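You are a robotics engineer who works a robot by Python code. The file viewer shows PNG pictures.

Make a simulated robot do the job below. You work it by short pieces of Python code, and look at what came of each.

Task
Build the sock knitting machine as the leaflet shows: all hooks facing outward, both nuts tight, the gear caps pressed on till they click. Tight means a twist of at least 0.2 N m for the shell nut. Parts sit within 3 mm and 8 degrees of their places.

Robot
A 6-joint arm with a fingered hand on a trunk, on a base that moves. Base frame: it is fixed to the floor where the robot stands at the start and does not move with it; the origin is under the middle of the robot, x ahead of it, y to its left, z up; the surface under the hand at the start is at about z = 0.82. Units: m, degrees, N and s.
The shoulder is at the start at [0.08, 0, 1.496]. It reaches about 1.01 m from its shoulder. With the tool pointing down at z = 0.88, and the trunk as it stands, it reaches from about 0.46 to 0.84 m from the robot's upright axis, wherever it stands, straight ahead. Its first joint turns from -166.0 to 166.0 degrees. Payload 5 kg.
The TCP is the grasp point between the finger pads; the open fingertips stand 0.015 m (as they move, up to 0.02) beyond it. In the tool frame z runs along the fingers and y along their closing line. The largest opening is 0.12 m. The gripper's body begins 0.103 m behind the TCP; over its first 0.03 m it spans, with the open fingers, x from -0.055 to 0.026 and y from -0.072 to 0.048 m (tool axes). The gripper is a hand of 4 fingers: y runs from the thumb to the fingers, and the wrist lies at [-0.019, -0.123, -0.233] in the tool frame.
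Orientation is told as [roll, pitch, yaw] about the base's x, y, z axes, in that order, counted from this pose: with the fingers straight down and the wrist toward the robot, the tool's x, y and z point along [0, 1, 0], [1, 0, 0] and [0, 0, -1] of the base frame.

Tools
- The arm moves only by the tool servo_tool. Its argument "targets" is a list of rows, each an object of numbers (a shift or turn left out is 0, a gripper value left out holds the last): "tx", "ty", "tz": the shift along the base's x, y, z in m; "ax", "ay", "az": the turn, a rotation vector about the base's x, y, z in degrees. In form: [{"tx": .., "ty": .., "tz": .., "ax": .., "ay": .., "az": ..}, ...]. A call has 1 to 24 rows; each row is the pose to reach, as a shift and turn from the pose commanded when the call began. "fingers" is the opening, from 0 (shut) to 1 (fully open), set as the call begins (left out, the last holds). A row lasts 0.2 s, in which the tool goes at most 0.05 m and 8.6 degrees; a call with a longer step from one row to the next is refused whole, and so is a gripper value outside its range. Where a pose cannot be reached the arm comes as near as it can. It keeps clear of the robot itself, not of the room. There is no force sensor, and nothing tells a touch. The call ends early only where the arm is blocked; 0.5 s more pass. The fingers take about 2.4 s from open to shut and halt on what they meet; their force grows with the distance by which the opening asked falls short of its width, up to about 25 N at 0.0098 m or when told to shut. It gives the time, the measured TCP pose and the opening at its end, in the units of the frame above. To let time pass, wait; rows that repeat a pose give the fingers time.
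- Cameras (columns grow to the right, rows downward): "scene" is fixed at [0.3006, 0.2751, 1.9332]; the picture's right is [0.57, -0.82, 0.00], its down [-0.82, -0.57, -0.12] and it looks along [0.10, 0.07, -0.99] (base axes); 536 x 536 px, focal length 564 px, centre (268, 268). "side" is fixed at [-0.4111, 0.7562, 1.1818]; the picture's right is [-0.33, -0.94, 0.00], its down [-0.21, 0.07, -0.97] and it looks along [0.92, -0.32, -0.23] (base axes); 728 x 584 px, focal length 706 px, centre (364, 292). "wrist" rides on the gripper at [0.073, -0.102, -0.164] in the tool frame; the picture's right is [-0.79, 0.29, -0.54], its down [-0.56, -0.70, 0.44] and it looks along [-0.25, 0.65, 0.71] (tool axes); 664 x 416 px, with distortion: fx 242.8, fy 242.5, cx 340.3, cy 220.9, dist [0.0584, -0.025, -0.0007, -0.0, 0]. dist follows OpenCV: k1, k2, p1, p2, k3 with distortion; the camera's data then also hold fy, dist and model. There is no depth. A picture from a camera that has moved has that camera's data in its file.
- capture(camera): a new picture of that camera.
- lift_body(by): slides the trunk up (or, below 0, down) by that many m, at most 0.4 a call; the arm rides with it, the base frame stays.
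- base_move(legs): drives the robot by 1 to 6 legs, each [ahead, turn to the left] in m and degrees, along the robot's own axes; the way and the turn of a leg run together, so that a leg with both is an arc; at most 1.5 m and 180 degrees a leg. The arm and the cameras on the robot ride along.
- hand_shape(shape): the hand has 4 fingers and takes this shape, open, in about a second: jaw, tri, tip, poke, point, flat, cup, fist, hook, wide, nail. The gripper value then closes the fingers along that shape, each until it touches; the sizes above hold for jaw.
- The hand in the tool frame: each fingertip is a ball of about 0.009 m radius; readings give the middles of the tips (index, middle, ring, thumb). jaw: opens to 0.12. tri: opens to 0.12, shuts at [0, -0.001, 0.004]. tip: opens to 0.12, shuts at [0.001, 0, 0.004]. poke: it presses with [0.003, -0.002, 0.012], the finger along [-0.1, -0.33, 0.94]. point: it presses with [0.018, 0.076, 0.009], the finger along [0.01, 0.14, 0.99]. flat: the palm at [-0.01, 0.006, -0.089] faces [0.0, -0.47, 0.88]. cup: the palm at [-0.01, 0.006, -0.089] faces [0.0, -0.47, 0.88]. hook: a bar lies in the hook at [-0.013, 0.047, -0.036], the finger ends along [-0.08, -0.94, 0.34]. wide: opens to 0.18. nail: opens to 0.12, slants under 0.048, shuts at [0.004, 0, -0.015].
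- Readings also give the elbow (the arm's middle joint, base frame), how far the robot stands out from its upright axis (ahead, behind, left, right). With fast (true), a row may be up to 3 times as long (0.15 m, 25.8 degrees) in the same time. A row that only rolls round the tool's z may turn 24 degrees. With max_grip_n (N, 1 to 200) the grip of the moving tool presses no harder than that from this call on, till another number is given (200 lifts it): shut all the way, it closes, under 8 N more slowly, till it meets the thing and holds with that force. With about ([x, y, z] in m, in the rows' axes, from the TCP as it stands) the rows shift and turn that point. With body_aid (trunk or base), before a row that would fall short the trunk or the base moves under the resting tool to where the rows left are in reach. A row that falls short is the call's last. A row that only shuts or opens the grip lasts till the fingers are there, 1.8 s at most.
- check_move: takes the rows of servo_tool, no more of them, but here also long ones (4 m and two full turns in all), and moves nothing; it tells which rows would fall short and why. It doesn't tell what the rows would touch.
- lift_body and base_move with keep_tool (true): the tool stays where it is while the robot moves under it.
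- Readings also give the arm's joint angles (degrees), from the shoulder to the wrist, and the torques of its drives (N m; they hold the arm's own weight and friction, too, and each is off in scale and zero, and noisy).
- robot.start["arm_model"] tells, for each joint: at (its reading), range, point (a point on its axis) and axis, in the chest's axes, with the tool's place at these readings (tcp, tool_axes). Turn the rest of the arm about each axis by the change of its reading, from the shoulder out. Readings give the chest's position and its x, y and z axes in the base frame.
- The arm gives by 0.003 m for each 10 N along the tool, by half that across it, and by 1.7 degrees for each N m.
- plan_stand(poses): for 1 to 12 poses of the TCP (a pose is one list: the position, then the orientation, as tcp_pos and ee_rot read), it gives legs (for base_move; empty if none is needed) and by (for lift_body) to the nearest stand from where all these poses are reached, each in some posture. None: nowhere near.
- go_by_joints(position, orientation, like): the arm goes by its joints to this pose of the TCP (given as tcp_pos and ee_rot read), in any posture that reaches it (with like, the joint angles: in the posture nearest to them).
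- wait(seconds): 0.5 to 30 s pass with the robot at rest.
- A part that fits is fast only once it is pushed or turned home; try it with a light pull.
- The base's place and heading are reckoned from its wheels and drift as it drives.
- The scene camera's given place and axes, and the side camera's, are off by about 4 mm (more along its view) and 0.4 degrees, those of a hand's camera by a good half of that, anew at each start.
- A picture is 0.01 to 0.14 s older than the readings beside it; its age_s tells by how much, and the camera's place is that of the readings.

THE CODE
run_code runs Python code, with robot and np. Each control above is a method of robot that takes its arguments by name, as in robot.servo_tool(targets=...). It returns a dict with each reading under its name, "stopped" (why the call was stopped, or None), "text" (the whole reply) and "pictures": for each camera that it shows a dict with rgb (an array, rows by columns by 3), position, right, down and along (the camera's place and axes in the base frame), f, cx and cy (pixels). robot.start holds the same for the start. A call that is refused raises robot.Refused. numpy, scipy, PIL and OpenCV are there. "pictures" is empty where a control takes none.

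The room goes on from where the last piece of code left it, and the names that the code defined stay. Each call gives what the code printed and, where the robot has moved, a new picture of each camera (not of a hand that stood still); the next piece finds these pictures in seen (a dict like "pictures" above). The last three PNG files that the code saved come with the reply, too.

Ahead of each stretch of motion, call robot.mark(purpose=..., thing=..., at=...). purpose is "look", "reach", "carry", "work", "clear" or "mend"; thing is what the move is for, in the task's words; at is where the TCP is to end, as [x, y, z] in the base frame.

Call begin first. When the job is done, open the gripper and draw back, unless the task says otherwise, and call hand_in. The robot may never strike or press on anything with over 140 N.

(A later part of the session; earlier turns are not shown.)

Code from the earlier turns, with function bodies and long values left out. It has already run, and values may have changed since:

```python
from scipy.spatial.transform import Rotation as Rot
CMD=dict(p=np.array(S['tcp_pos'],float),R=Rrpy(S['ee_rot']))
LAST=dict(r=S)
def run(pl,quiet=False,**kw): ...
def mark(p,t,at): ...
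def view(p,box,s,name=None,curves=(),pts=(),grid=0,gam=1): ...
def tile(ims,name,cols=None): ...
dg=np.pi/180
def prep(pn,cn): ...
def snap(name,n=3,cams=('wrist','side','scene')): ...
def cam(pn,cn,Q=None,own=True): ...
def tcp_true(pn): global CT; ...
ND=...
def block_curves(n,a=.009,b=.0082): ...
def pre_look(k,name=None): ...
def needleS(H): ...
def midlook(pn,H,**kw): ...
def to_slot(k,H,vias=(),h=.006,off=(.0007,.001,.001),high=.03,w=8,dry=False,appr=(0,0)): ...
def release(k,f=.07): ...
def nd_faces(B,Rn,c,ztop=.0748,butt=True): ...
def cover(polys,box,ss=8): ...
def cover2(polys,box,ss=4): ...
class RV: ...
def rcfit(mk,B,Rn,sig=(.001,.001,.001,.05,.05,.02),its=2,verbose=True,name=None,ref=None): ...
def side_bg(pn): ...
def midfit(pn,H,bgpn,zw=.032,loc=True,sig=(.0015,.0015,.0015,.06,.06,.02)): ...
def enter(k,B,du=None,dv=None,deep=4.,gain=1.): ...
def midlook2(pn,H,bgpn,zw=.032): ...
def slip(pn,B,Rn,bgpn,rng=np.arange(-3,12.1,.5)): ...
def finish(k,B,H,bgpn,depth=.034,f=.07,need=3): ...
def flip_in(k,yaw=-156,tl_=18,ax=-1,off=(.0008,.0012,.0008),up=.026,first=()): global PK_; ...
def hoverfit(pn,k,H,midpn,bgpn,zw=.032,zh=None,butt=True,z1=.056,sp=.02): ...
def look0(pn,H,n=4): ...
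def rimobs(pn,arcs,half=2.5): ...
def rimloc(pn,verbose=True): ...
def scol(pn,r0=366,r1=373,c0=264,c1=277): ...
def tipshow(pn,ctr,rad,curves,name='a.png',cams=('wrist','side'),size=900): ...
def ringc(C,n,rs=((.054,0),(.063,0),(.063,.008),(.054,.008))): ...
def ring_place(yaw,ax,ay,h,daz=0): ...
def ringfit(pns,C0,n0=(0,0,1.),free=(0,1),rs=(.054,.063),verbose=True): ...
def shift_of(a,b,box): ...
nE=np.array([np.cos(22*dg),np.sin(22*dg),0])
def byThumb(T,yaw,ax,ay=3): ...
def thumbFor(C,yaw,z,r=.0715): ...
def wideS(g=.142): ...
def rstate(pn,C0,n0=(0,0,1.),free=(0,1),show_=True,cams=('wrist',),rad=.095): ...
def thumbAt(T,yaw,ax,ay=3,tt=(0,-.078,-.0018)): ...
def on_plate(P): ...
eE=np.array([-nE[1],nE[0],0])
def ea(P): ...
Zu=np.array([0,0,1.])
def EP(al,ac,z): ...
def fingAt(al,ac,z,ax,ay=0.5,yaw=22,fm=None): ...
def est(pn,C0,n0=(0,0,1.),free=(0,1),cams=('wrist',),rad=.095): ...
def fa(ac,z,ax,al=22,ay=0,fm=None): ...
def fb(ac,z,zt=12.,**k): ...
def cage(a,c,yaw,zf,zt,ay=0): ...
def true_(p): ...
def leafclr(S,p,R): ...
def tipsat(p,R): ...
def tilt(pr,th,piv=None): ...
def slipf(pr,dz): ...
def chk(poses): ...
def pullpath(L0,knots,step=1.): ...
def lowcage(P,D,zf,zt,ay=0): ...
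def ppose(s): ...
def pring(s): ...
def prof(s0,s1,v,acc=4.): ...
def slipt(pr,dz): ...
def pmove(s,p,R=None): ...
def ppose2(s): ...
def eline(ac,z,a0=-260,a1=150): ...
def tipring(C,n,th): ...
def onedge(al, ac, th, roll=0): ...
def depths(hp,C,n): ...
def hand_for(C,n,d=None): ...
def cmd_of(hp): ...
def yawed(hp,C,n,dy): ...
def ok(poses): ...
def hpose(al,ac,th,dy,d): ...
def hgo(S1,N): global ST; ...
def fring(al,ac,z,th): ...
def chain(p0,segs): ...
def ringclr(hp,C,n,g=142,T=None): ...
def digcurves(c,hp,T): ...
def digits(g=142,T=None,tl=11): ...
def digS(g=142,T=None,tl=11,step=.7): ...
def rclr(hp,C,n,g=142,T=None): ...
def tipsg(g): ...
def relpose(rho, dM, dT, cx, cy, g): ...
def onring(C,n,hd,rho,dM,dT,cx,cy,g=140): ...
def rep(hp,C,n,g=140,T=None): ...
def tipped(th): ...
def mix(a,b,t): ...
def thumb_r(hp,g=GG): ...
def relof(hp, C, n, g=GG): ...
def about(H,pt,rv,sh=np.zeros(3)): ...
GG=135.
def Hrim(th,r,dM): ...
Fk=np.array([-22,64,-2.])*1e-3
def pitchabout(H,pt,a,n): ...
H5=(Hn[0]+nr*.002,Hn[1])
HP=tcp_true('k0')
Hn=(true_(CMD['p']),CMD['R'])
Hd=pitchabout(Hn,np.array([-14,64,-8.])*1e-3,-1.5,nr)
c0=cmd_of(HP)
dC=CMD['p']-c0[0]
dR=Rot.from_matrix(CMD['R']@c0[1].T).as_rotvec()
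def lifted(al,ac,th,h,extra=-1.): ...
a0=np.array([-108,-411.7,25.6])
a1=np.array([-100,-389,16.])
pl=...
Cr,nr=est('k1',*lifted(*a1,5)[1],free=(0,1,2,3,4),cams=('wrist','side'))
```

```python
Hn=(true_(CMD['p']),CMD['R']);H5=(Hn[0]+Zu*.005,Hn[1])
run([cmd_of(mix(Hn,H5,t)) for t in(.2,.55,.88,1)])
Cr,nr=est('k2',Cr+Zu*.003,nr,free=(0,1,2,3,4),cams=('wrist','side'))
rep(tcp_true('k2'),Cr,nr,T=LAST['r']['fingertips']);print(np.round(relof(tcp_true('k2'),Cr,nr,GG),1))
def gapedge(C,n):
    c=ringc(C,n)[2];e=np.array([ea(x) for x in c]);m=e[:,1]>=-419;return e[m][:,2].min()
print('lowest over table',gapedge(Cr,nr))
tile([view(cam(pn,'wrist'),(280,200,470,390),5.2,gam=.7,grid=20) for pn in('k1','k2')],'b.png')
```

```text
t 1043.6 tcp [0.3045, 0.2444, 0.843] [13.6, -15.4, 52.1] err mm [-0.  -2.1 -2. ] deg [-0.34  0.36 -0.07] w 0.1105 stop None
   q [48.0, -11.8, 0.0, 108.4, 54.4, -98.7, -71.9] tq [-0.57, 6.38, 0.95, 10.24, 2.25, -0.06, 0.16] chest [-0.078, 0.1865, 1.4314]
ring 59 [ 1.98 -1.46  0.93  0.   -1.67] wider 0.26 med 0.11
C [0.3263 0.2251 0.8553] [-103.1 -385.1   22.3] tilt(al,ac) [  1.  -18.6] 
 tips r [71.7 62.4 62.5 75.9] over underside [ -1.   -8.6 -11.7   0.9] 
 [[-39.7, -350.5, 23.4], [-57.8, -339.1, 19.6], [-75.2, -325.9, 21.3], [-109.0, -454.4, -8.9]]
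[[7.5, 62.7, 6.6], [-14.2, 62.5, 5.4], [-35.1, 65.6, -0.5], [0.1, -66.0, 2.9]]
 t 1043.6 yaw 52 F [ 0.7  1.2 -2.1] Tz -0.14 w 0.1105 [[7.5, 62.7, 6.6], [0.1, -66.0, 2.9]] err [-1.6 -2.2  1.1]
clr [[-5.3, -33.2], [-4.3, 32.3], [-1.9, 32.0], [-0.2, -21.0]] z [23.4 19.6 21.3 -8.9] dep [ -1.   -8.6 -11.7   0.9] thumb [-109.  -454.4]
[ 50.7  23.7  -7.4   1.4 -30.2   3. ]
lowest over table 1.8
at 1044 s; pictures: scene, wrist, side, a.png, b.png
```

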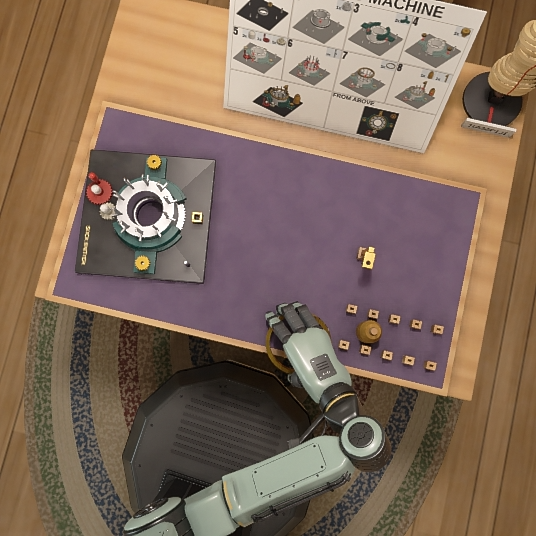

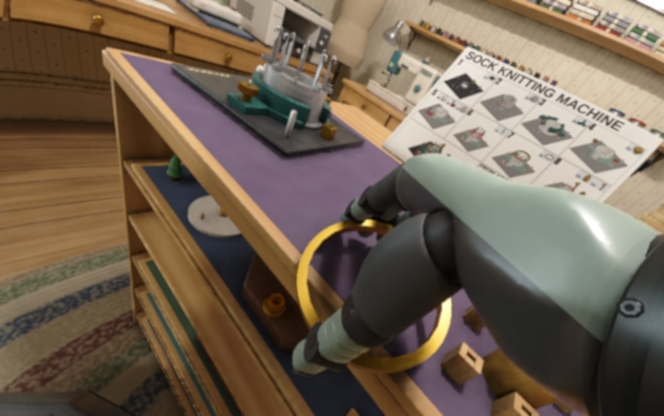

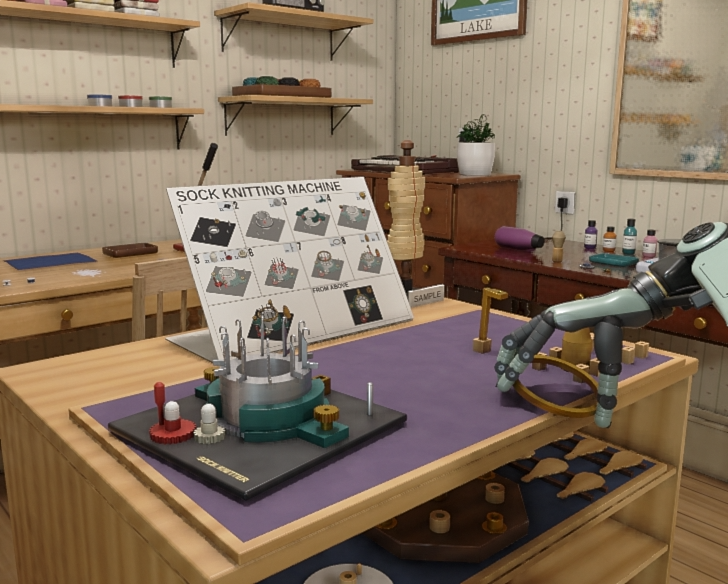

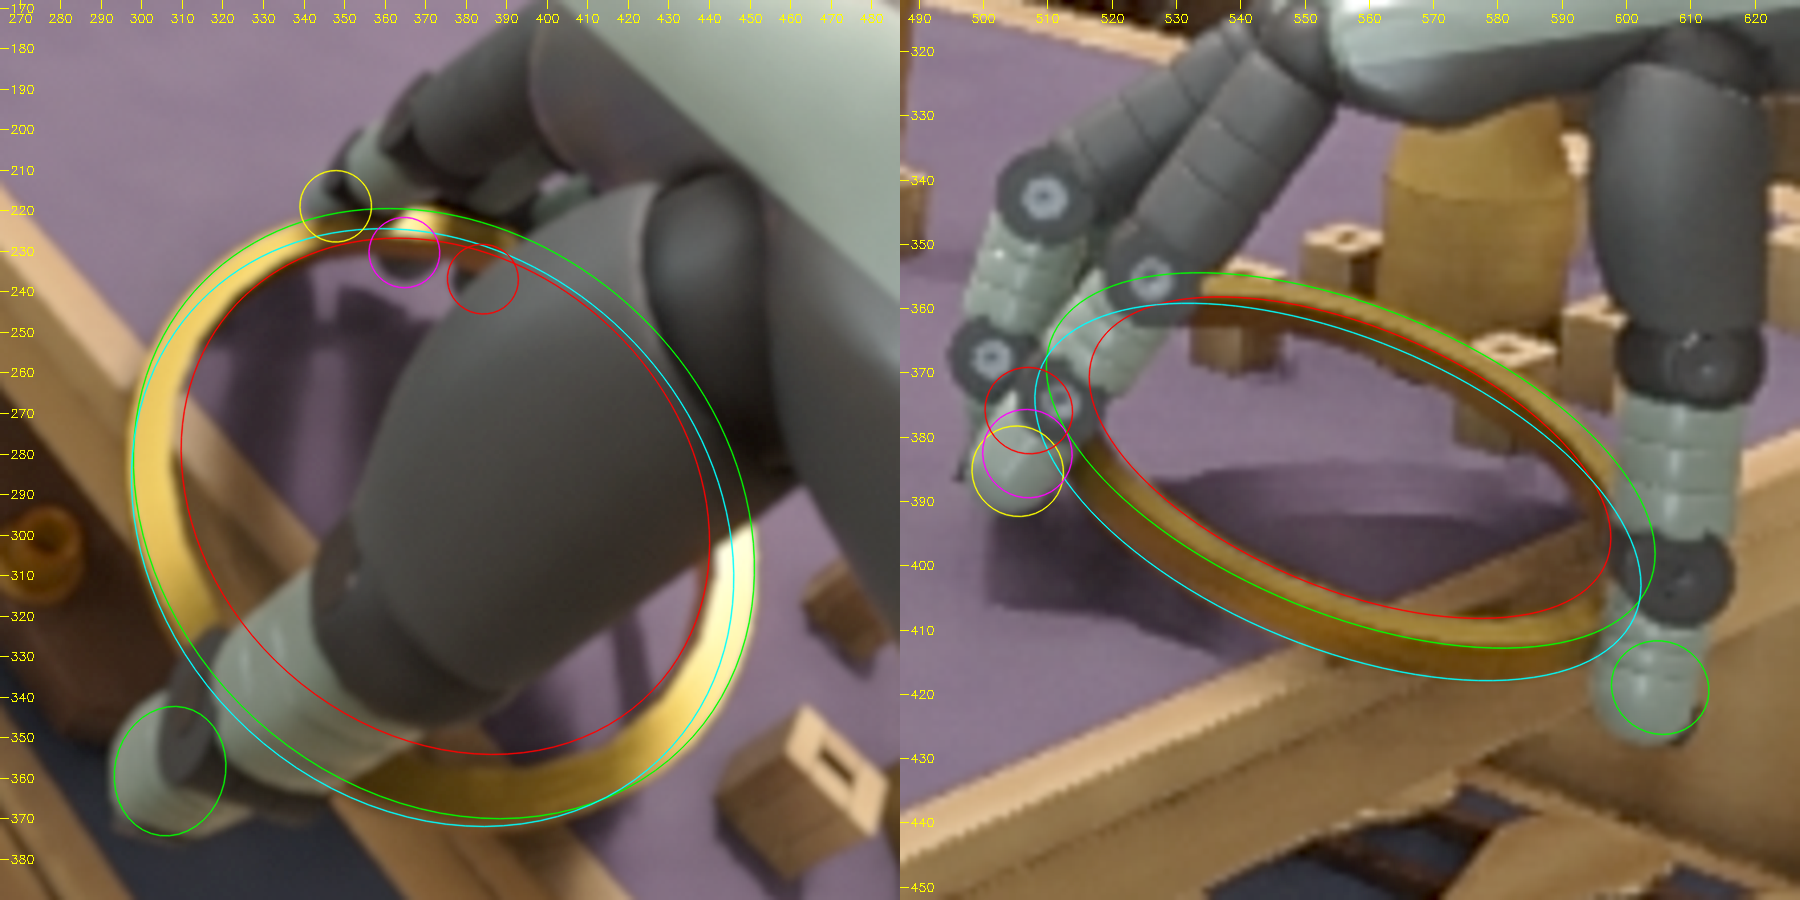

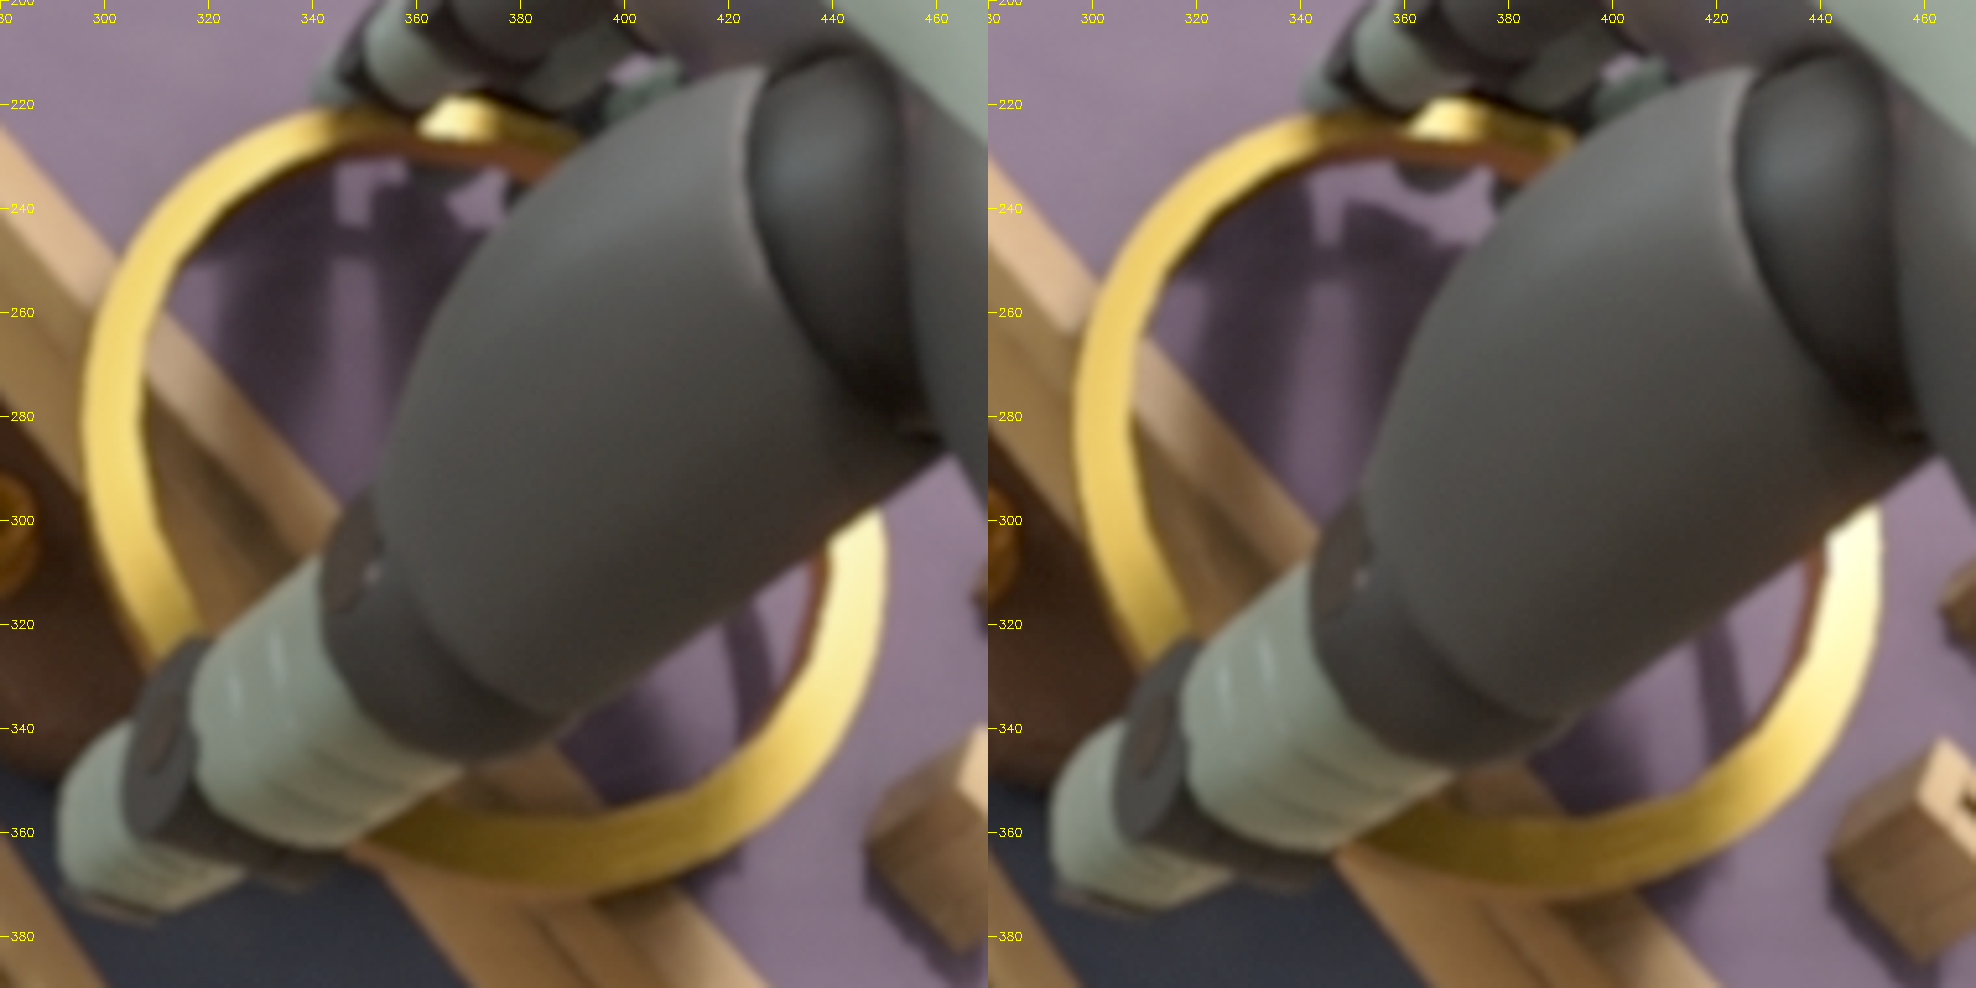

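```python
Hn=(true_(CMD['p']),CMD['R']);H5=(Hn[0]+Zu*.0035,Hn[1])
run([cmd_of(mix(Hn,H5,t)) for t in(.3,.75,1)],quiet=True)
snap('k3',3);prep('k3','wrist')
LAST['r']=robot.wait(seconds=2)
Cr,nr=est('k4',Cr+Zu*.002,nr,free=(0,1,2,3,4),cams=('wrist','side'))
rep(tcp_true('k4'),Cr,nr,T=LAST['r']['fingertips']);print(np.round(relof(tcp_true('k4'),Cr,nr,GG),1))
print('lowest over table',gapedge(Cr,nr))
tile([view(cam(pn,'side'),(490,335,630,440),7,gam=.7,grid=10) for pn in('k3','k4')],'b.png')
tile([view(cam(pn,'wrist'),(280,200,470,390),5.2,gam=.7,grid=20) for pn in('k3','k4')],'c.png')
```

```text
ring 77 [-0.85  0.18 -2.31  2.44 -3.27] wider -0.17 med 0.12
C [0.3255 0.2253 0.855 ] [-102.6 -385.8   22. ] tilt(al,ac) [  0.1 -22.3] 
 tips r [71.4 63.8 61.4 72.3] over underside [ -1.1 -10.2 -13.7   8. ] 
 [[-39.8, -351.0, 26.7], [-56.3, -338.4, 22.2], [-74.4, -327.1, 23.2], [-104.0, -452.4, -6.1]]
[[7.0, 61.1, 5.3], [-14.2, 62.5, 5.4], [-34.8, 63.4, -0.3], [2.2, -63.2, 4.0]]
 t 1046.7 yaw 52 F [ 0.6  0.5 -0.9] Tz -0.27 w 0.1118 [[7.0, 61.1, 5.3], [2.2, -63.2, 4.0]] err [-1.  -0.8 -0.6]
clr [[-5.0, -31.3], [-1.7, 33.1], [-0.8, 39.8], [-1.2, -24.8]] z [26.7 22.2 23.2 -6.1] dep [ -1.1 -10.2 -13.7   8. ] thumb [-104.  -452.4]
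[ 50.9  24.8  -9.3   8.9 -30.1   0.7]
lowest over table -0.5
at 1047 s; pictures: scene, wrist, side, a.png, b.png, c.png
```

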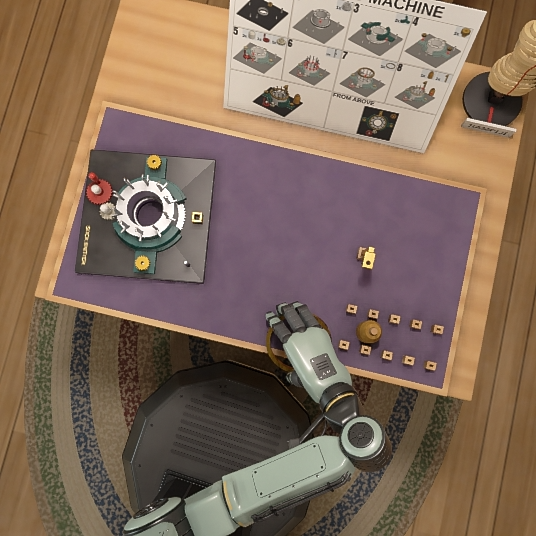

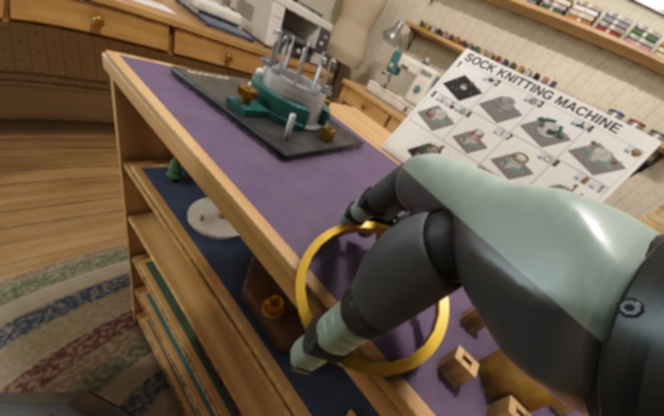

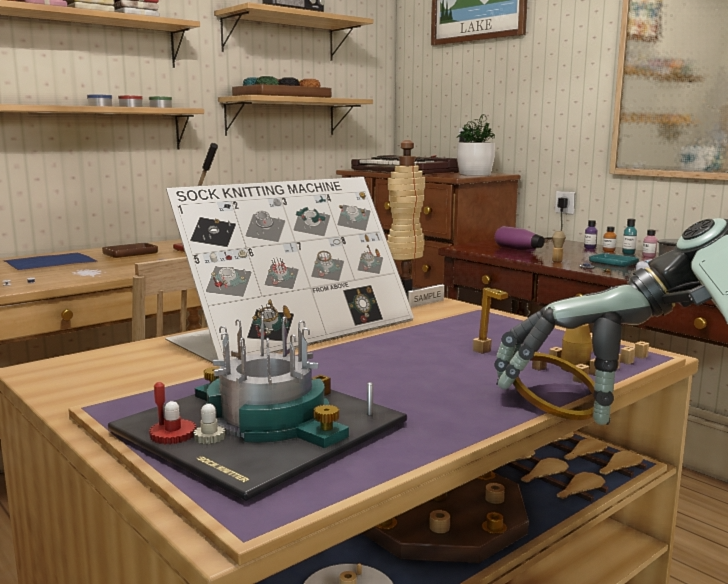

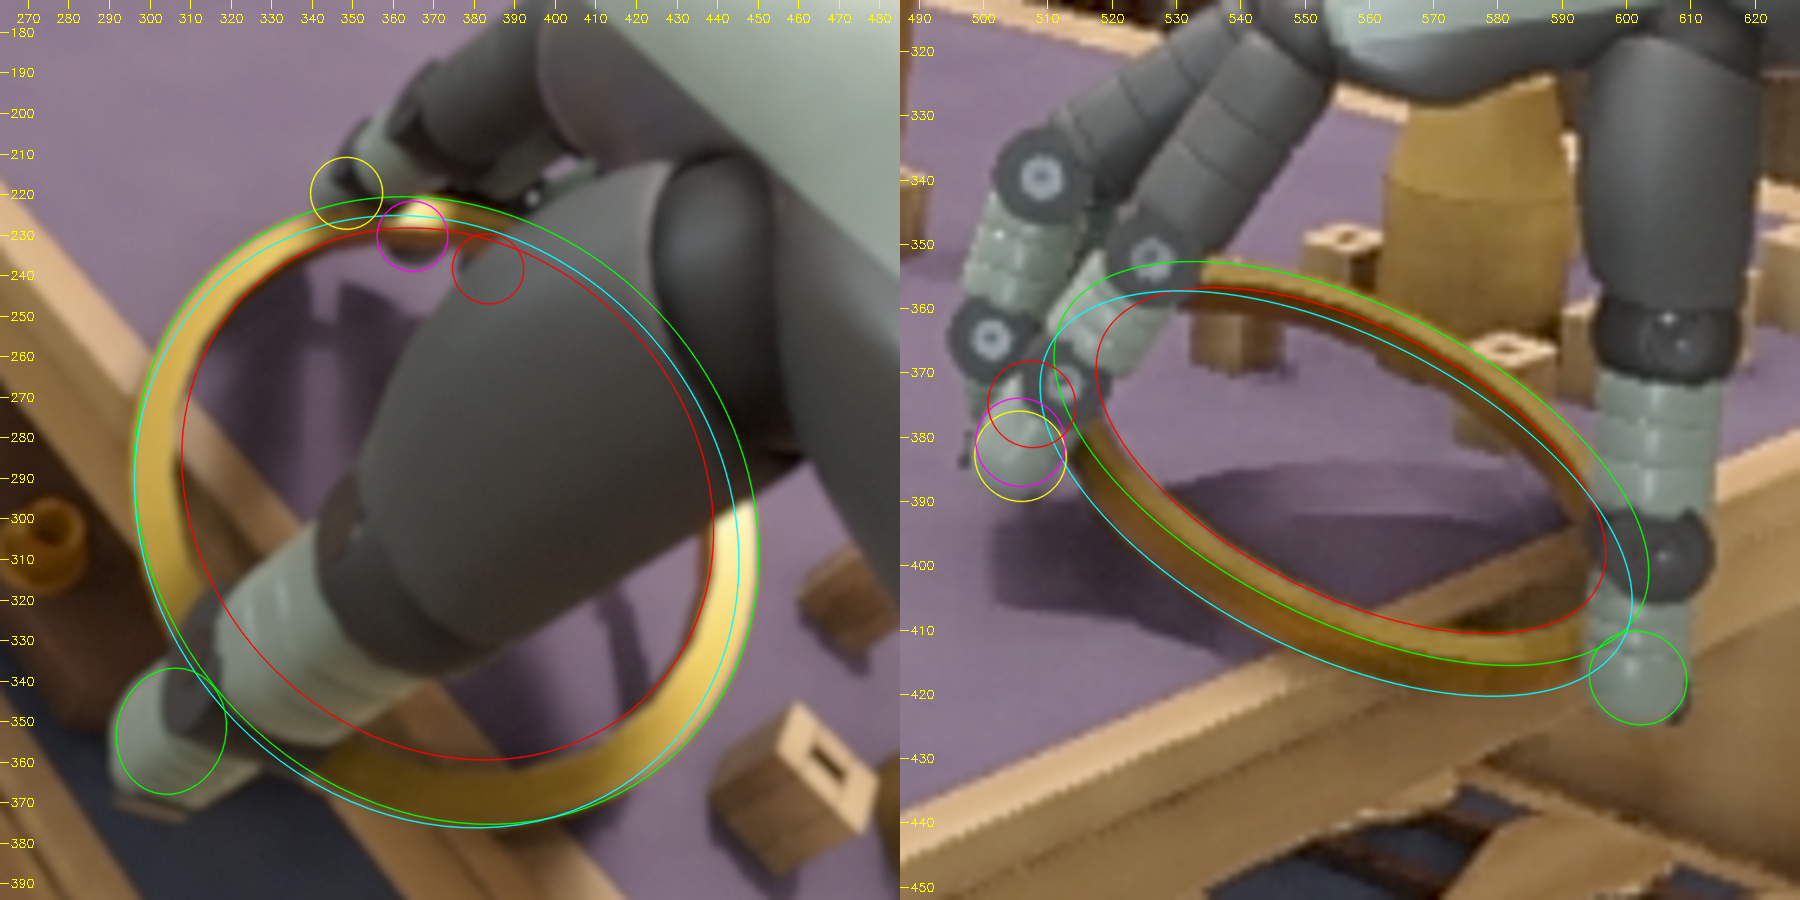

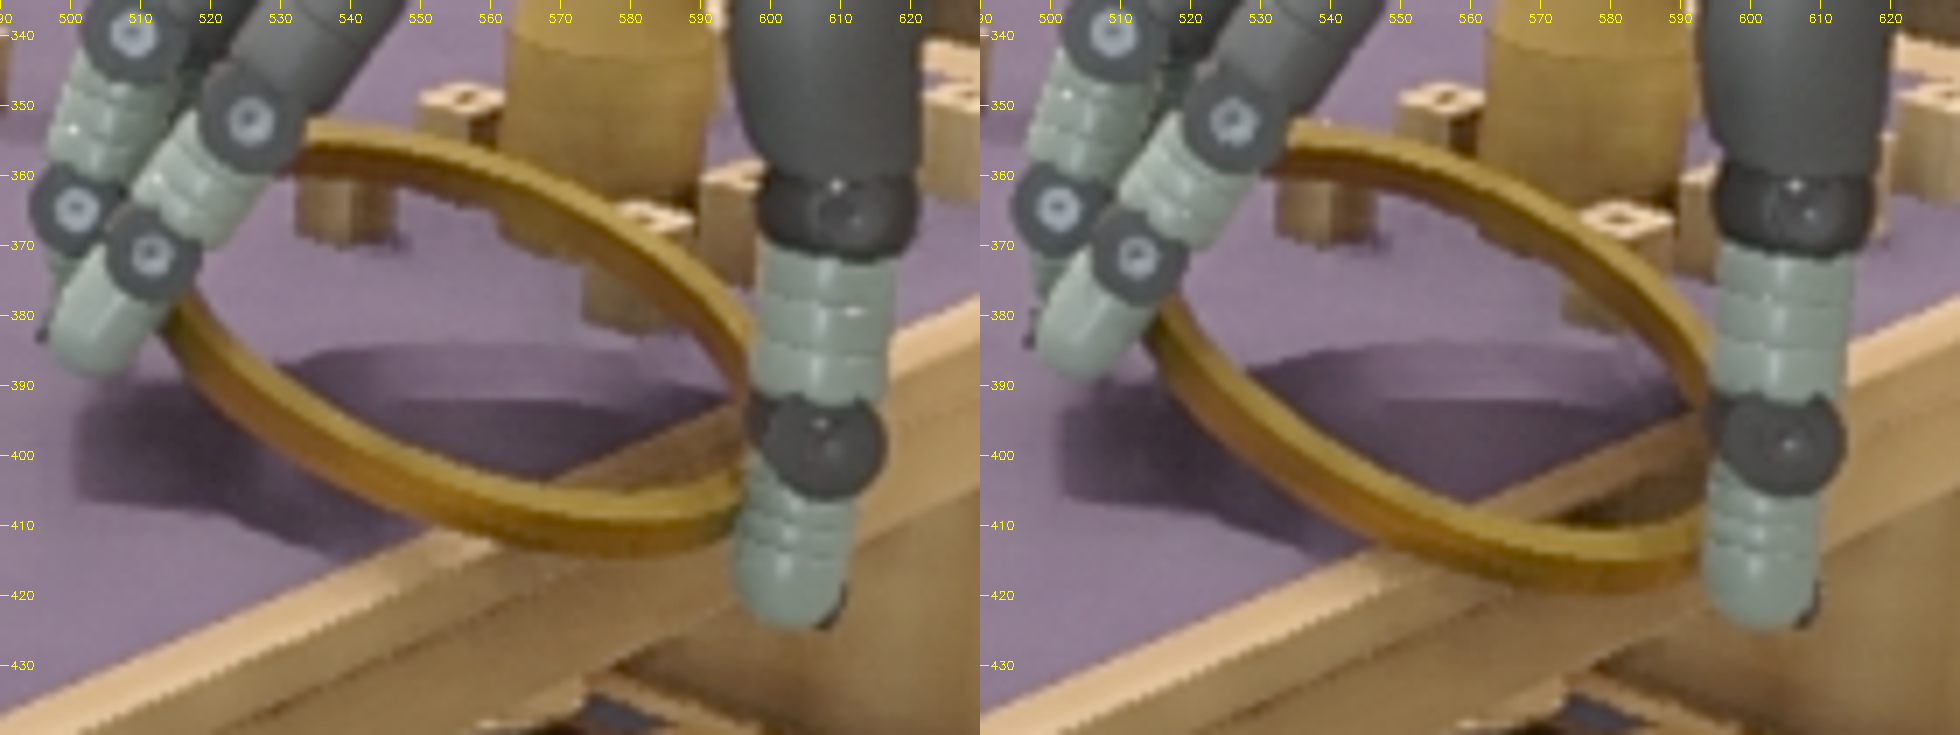

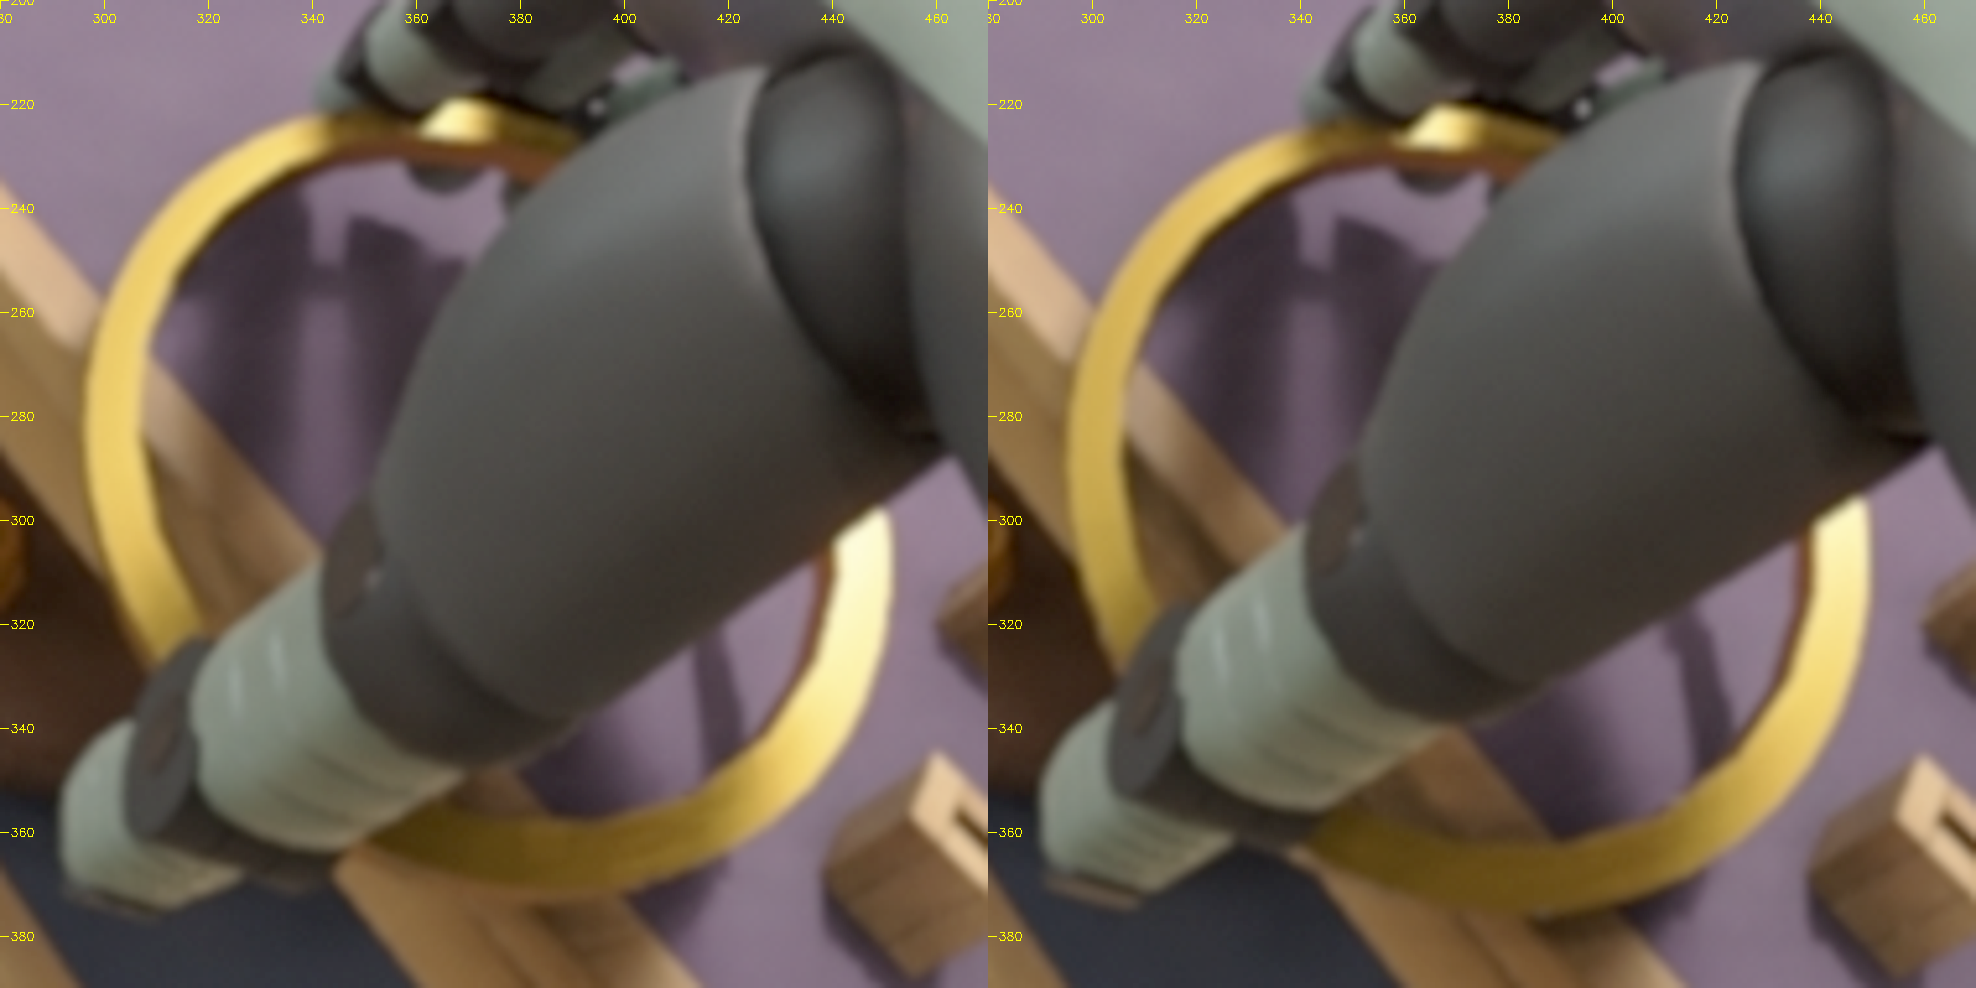

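```python
Hn=(true_(CMD['p']),CMD['R'])
r4=relof(Hn,Cr,nr,GG);print(np.round(r4,1))
A0=np.array([-102.6,-385.8,22.3]);A1=np.array([-104,-386,15.5])
r5=r4.copy();r5[3]=-11;r5[2]=r4[2]-1;r5[1]=23
def hp_at(A,r): return onring(*onedge(*A),*r,GG)
b=hp_at(A0,r4);dP=Hn[0]-b[0];print(dP*1e3)
pl=[cmd_of(hp_at(A0+(A1-A0)*t,r4+(r5-r4)*t)) for t in(.04,.14,.3,.48,.66,.82,.94,1)]
print(tipsat(*pl[-1]),ok(pl));print([ea(x).tolist() for x in ND])
mark('mend','brass ring',pl[-1][0]);run(pl,max_grip_n=4)
Cr,nr=est('k5',*onedge(*A1),free=(0,1,2,3,4),cams=('wrist','side'))
rep(tcp_true('k5'),Cr,nr,T=LAST['r']['fingertips']);print(np.round(relof(tcp_true('k5'),Cr,nr,GG),1),gapedge(Cr,nr))
```

```text
[ 51.   24.9  -7.8   9.1 -29.2   0.4]
[ 0.0757  0.0013 -0.4218]
[[-38.0, -344.2, 20.7], [-55.1, -332.1, 14.5], [-76.4, -325.1, 11.7], [-111.6, -454.0, -21.3]] every row is in reach
[[-186.8, -299.8, 22.0], [-228.8, -299.9, 22.0], [-270.9, -300.1, 22.0], [-312.9, -300.2, 22.0], [-355.0, -300.4, 22.0], [-185.9, -369.6, 22.0], [-228.0, -369.7, 22.0], [-270.1, -369.8, 22.0], [-312.2, -369.9, 22.0], [-354.3, -370.1, 22.0]]
t 1048.8 tcp [0.3072, 0.2443, 0.8363] [15.5, -16.9, 52.0] err mm [ 0.4 -1.6  1. ] deg [-0.23  0.54 -0.36] w 0.1109 stop None
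   q [48.6, -10.4, 0.0, 104.8, 56.0, -99.3, -72.9] tq [0.38, 6.3, 0.93, 8.07, 0.01, 0.64, -0.28] chest [-0.0806, 0.1864, 1.43]
ring 72 [ 1.47 -0.27  0.61  0.9  -2.5 ] wider -0.08 med 0.18
C [0.3273 0.2237 0.8511] [-104.8 -384.7   18.1] tilt(al,ac) [  0.1 -17.9] 
 tips r [74.4 64.8 64.  75.4] over underside [ -2.3 -10.7 -15.4  -4. ] 
 [[-38.7, -349.0, 18.9], [-58.3, -335.9, 14.3], [-76.1, -323.1, 13.6], [-108.2, -452.5, -16.8]]
[[9.0, 62.9, 6.8], [-15.0, 63.0, 5.1], [-36.3, 64.9, 0.5], [1.6, -66.5, 2.5]]
 t 1048.8 yaw 52 F [-4.8 -3.4  5.5] Tz -0.07 w 0.1109 [[9.0, 62.9, 6.8], [1.6, -66.5, 2.5]] err [-1.  -0.7 -1.5]
clr [[-4.2, -35.8], [-1.3, 26.3], [1.1, -3.0], [-2.2, -22.9]] z [ 18.9  14.3  13.6 -16.8] dep [ -2.3 -10.7 -15.4  -4. ] thumb [-108.2 -452.5]
[ 50.6  24.6  -9.3  -4.5 -30.6   1.2] -1.2
at 1049 s; pictures: scene, wrist, side, a.png
```

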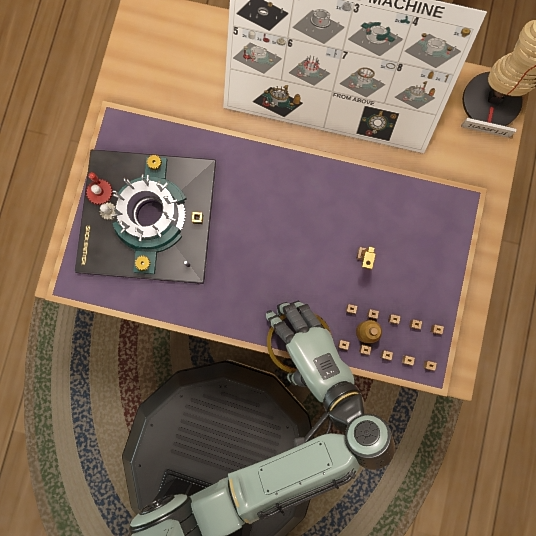

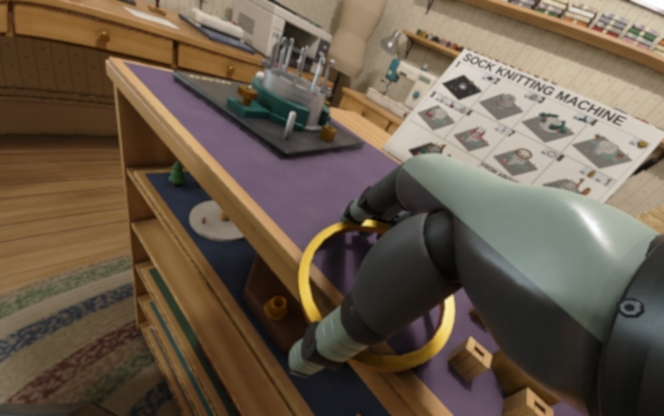

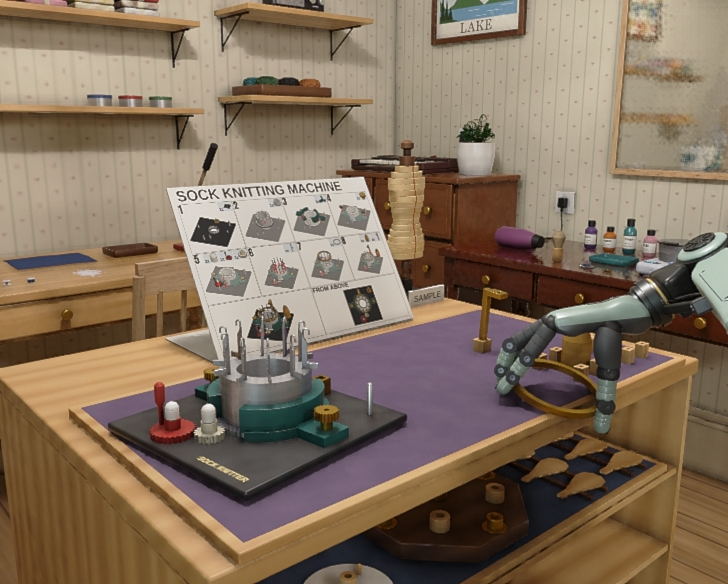

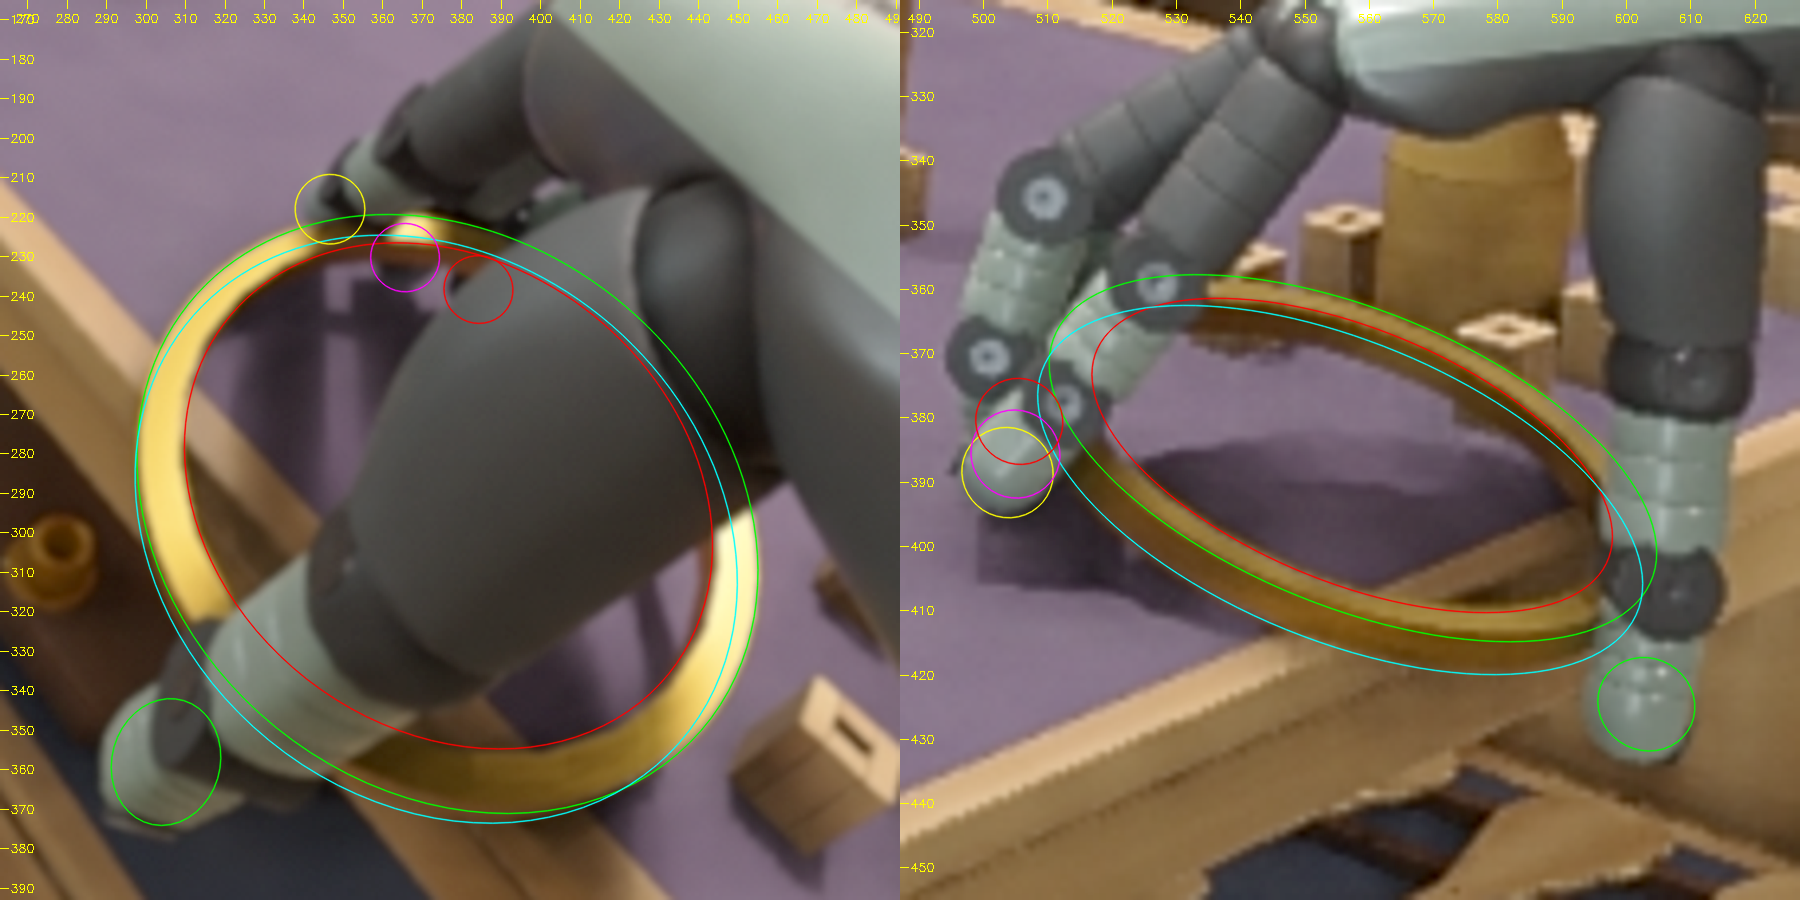

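```python
Hn=(true_(CMD['p']),CMD['R']);yv=Hn[1][:,1]-nr*(Hn[1][:,1]@nr);yv/=np.linalg.norm(yv);xv=np.cross(nr,yv);print(xv@Hn[1][:,0],np.round([xv@eE,xv@nE,xv[2]],2))
pl=[cmd_of((Hn[0]-xv*d*1e-3,Hn[1])) for d in(1,3.5,6.5,9.5,12,13.5,14)]
mark('mend','brass ring',pl[-1][0]);run(pl)
Cr,nr=est('k6',Cr-xv*.009,nr,free=(0,1,2,3,4),cams=('wrist','side'))
rep(tcp_true('k6'),Cr,nr,T=LAST['r']['fingertips']);print(np.round(relof(tcp_true('k6'),Cr,nr,GG),1),gapedge(Cr,nr))
c=cam('k6','wrist');view(c,(400,280,540,415),6,'b.png',gam=.8,grid=20,curves=block_curves(5) if 0 else ())
```

```text
0.910924265137188 [ 0.88 -0.46 -0.15]
t 1050.4 tcp [0.3149, 0.2363, 0.8376] [15.5, -16.6, 51.9] err mm [-2.4 -0.7  0.1] deg [-0.47  0.73 -0.47] w 0.1101 stop None
   q [49.1, -8.8, 0.0, 103.5, 56.0, -99.7, -72.9] tq [0.3, 9.52, 0.72, 9.32, 1.32, 1.0, -0.3] chest [-0.0807, 0.1863, 1.4299]
ring 61 [ 2.23 -2.22 -0.25 -0.47  1.44] wider 0.12 med 0.06
C [0.3363 0.2157 0.8522] [-115.6 -379.4   19.2] tilt(al,ac) [ -0.  -16.4] 
 tips r [73.4 64.9 61.4 75.8] over underside [ -1.4  -8.5 -12.8  -5.3] 
 [[-50.5, -344.1, 19.9], [-69.0, -331.3, 16.4], [-88.3, -320.6, 15.0], [-119.5, -448.1, -15.2]]
[[9.0, 62.9, 6.8], [-13.7, 63.7, 4.6], [-35.3, 63.0, -0.1], [1.6, -66.5, 2.5]]
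 t 1050.4 yaw 52 F [-5.4  0.2  1.4] Tz 0.10 w 0.1101 [[9.0, 62.9, 6.8], [1.6, -66.5, 2.5]] err [ 1.7 -1.9 -0.3]
clr [[-4.6, -35.1], [-2.5, 29.8], [-2.6, 33.7], [-1.8, -17.8]] z [ 19.9  16.4  15.  -15.2] dep [ -1.4  -8.5 -12.8  -5.3] thumb [-119.5 -448.1]
[ 50.4  23.6  -8.   -5.8 -30.1   2.1] -0.6
at 1050 s; pictures: scene, wrist, side, a.png, b.png
```

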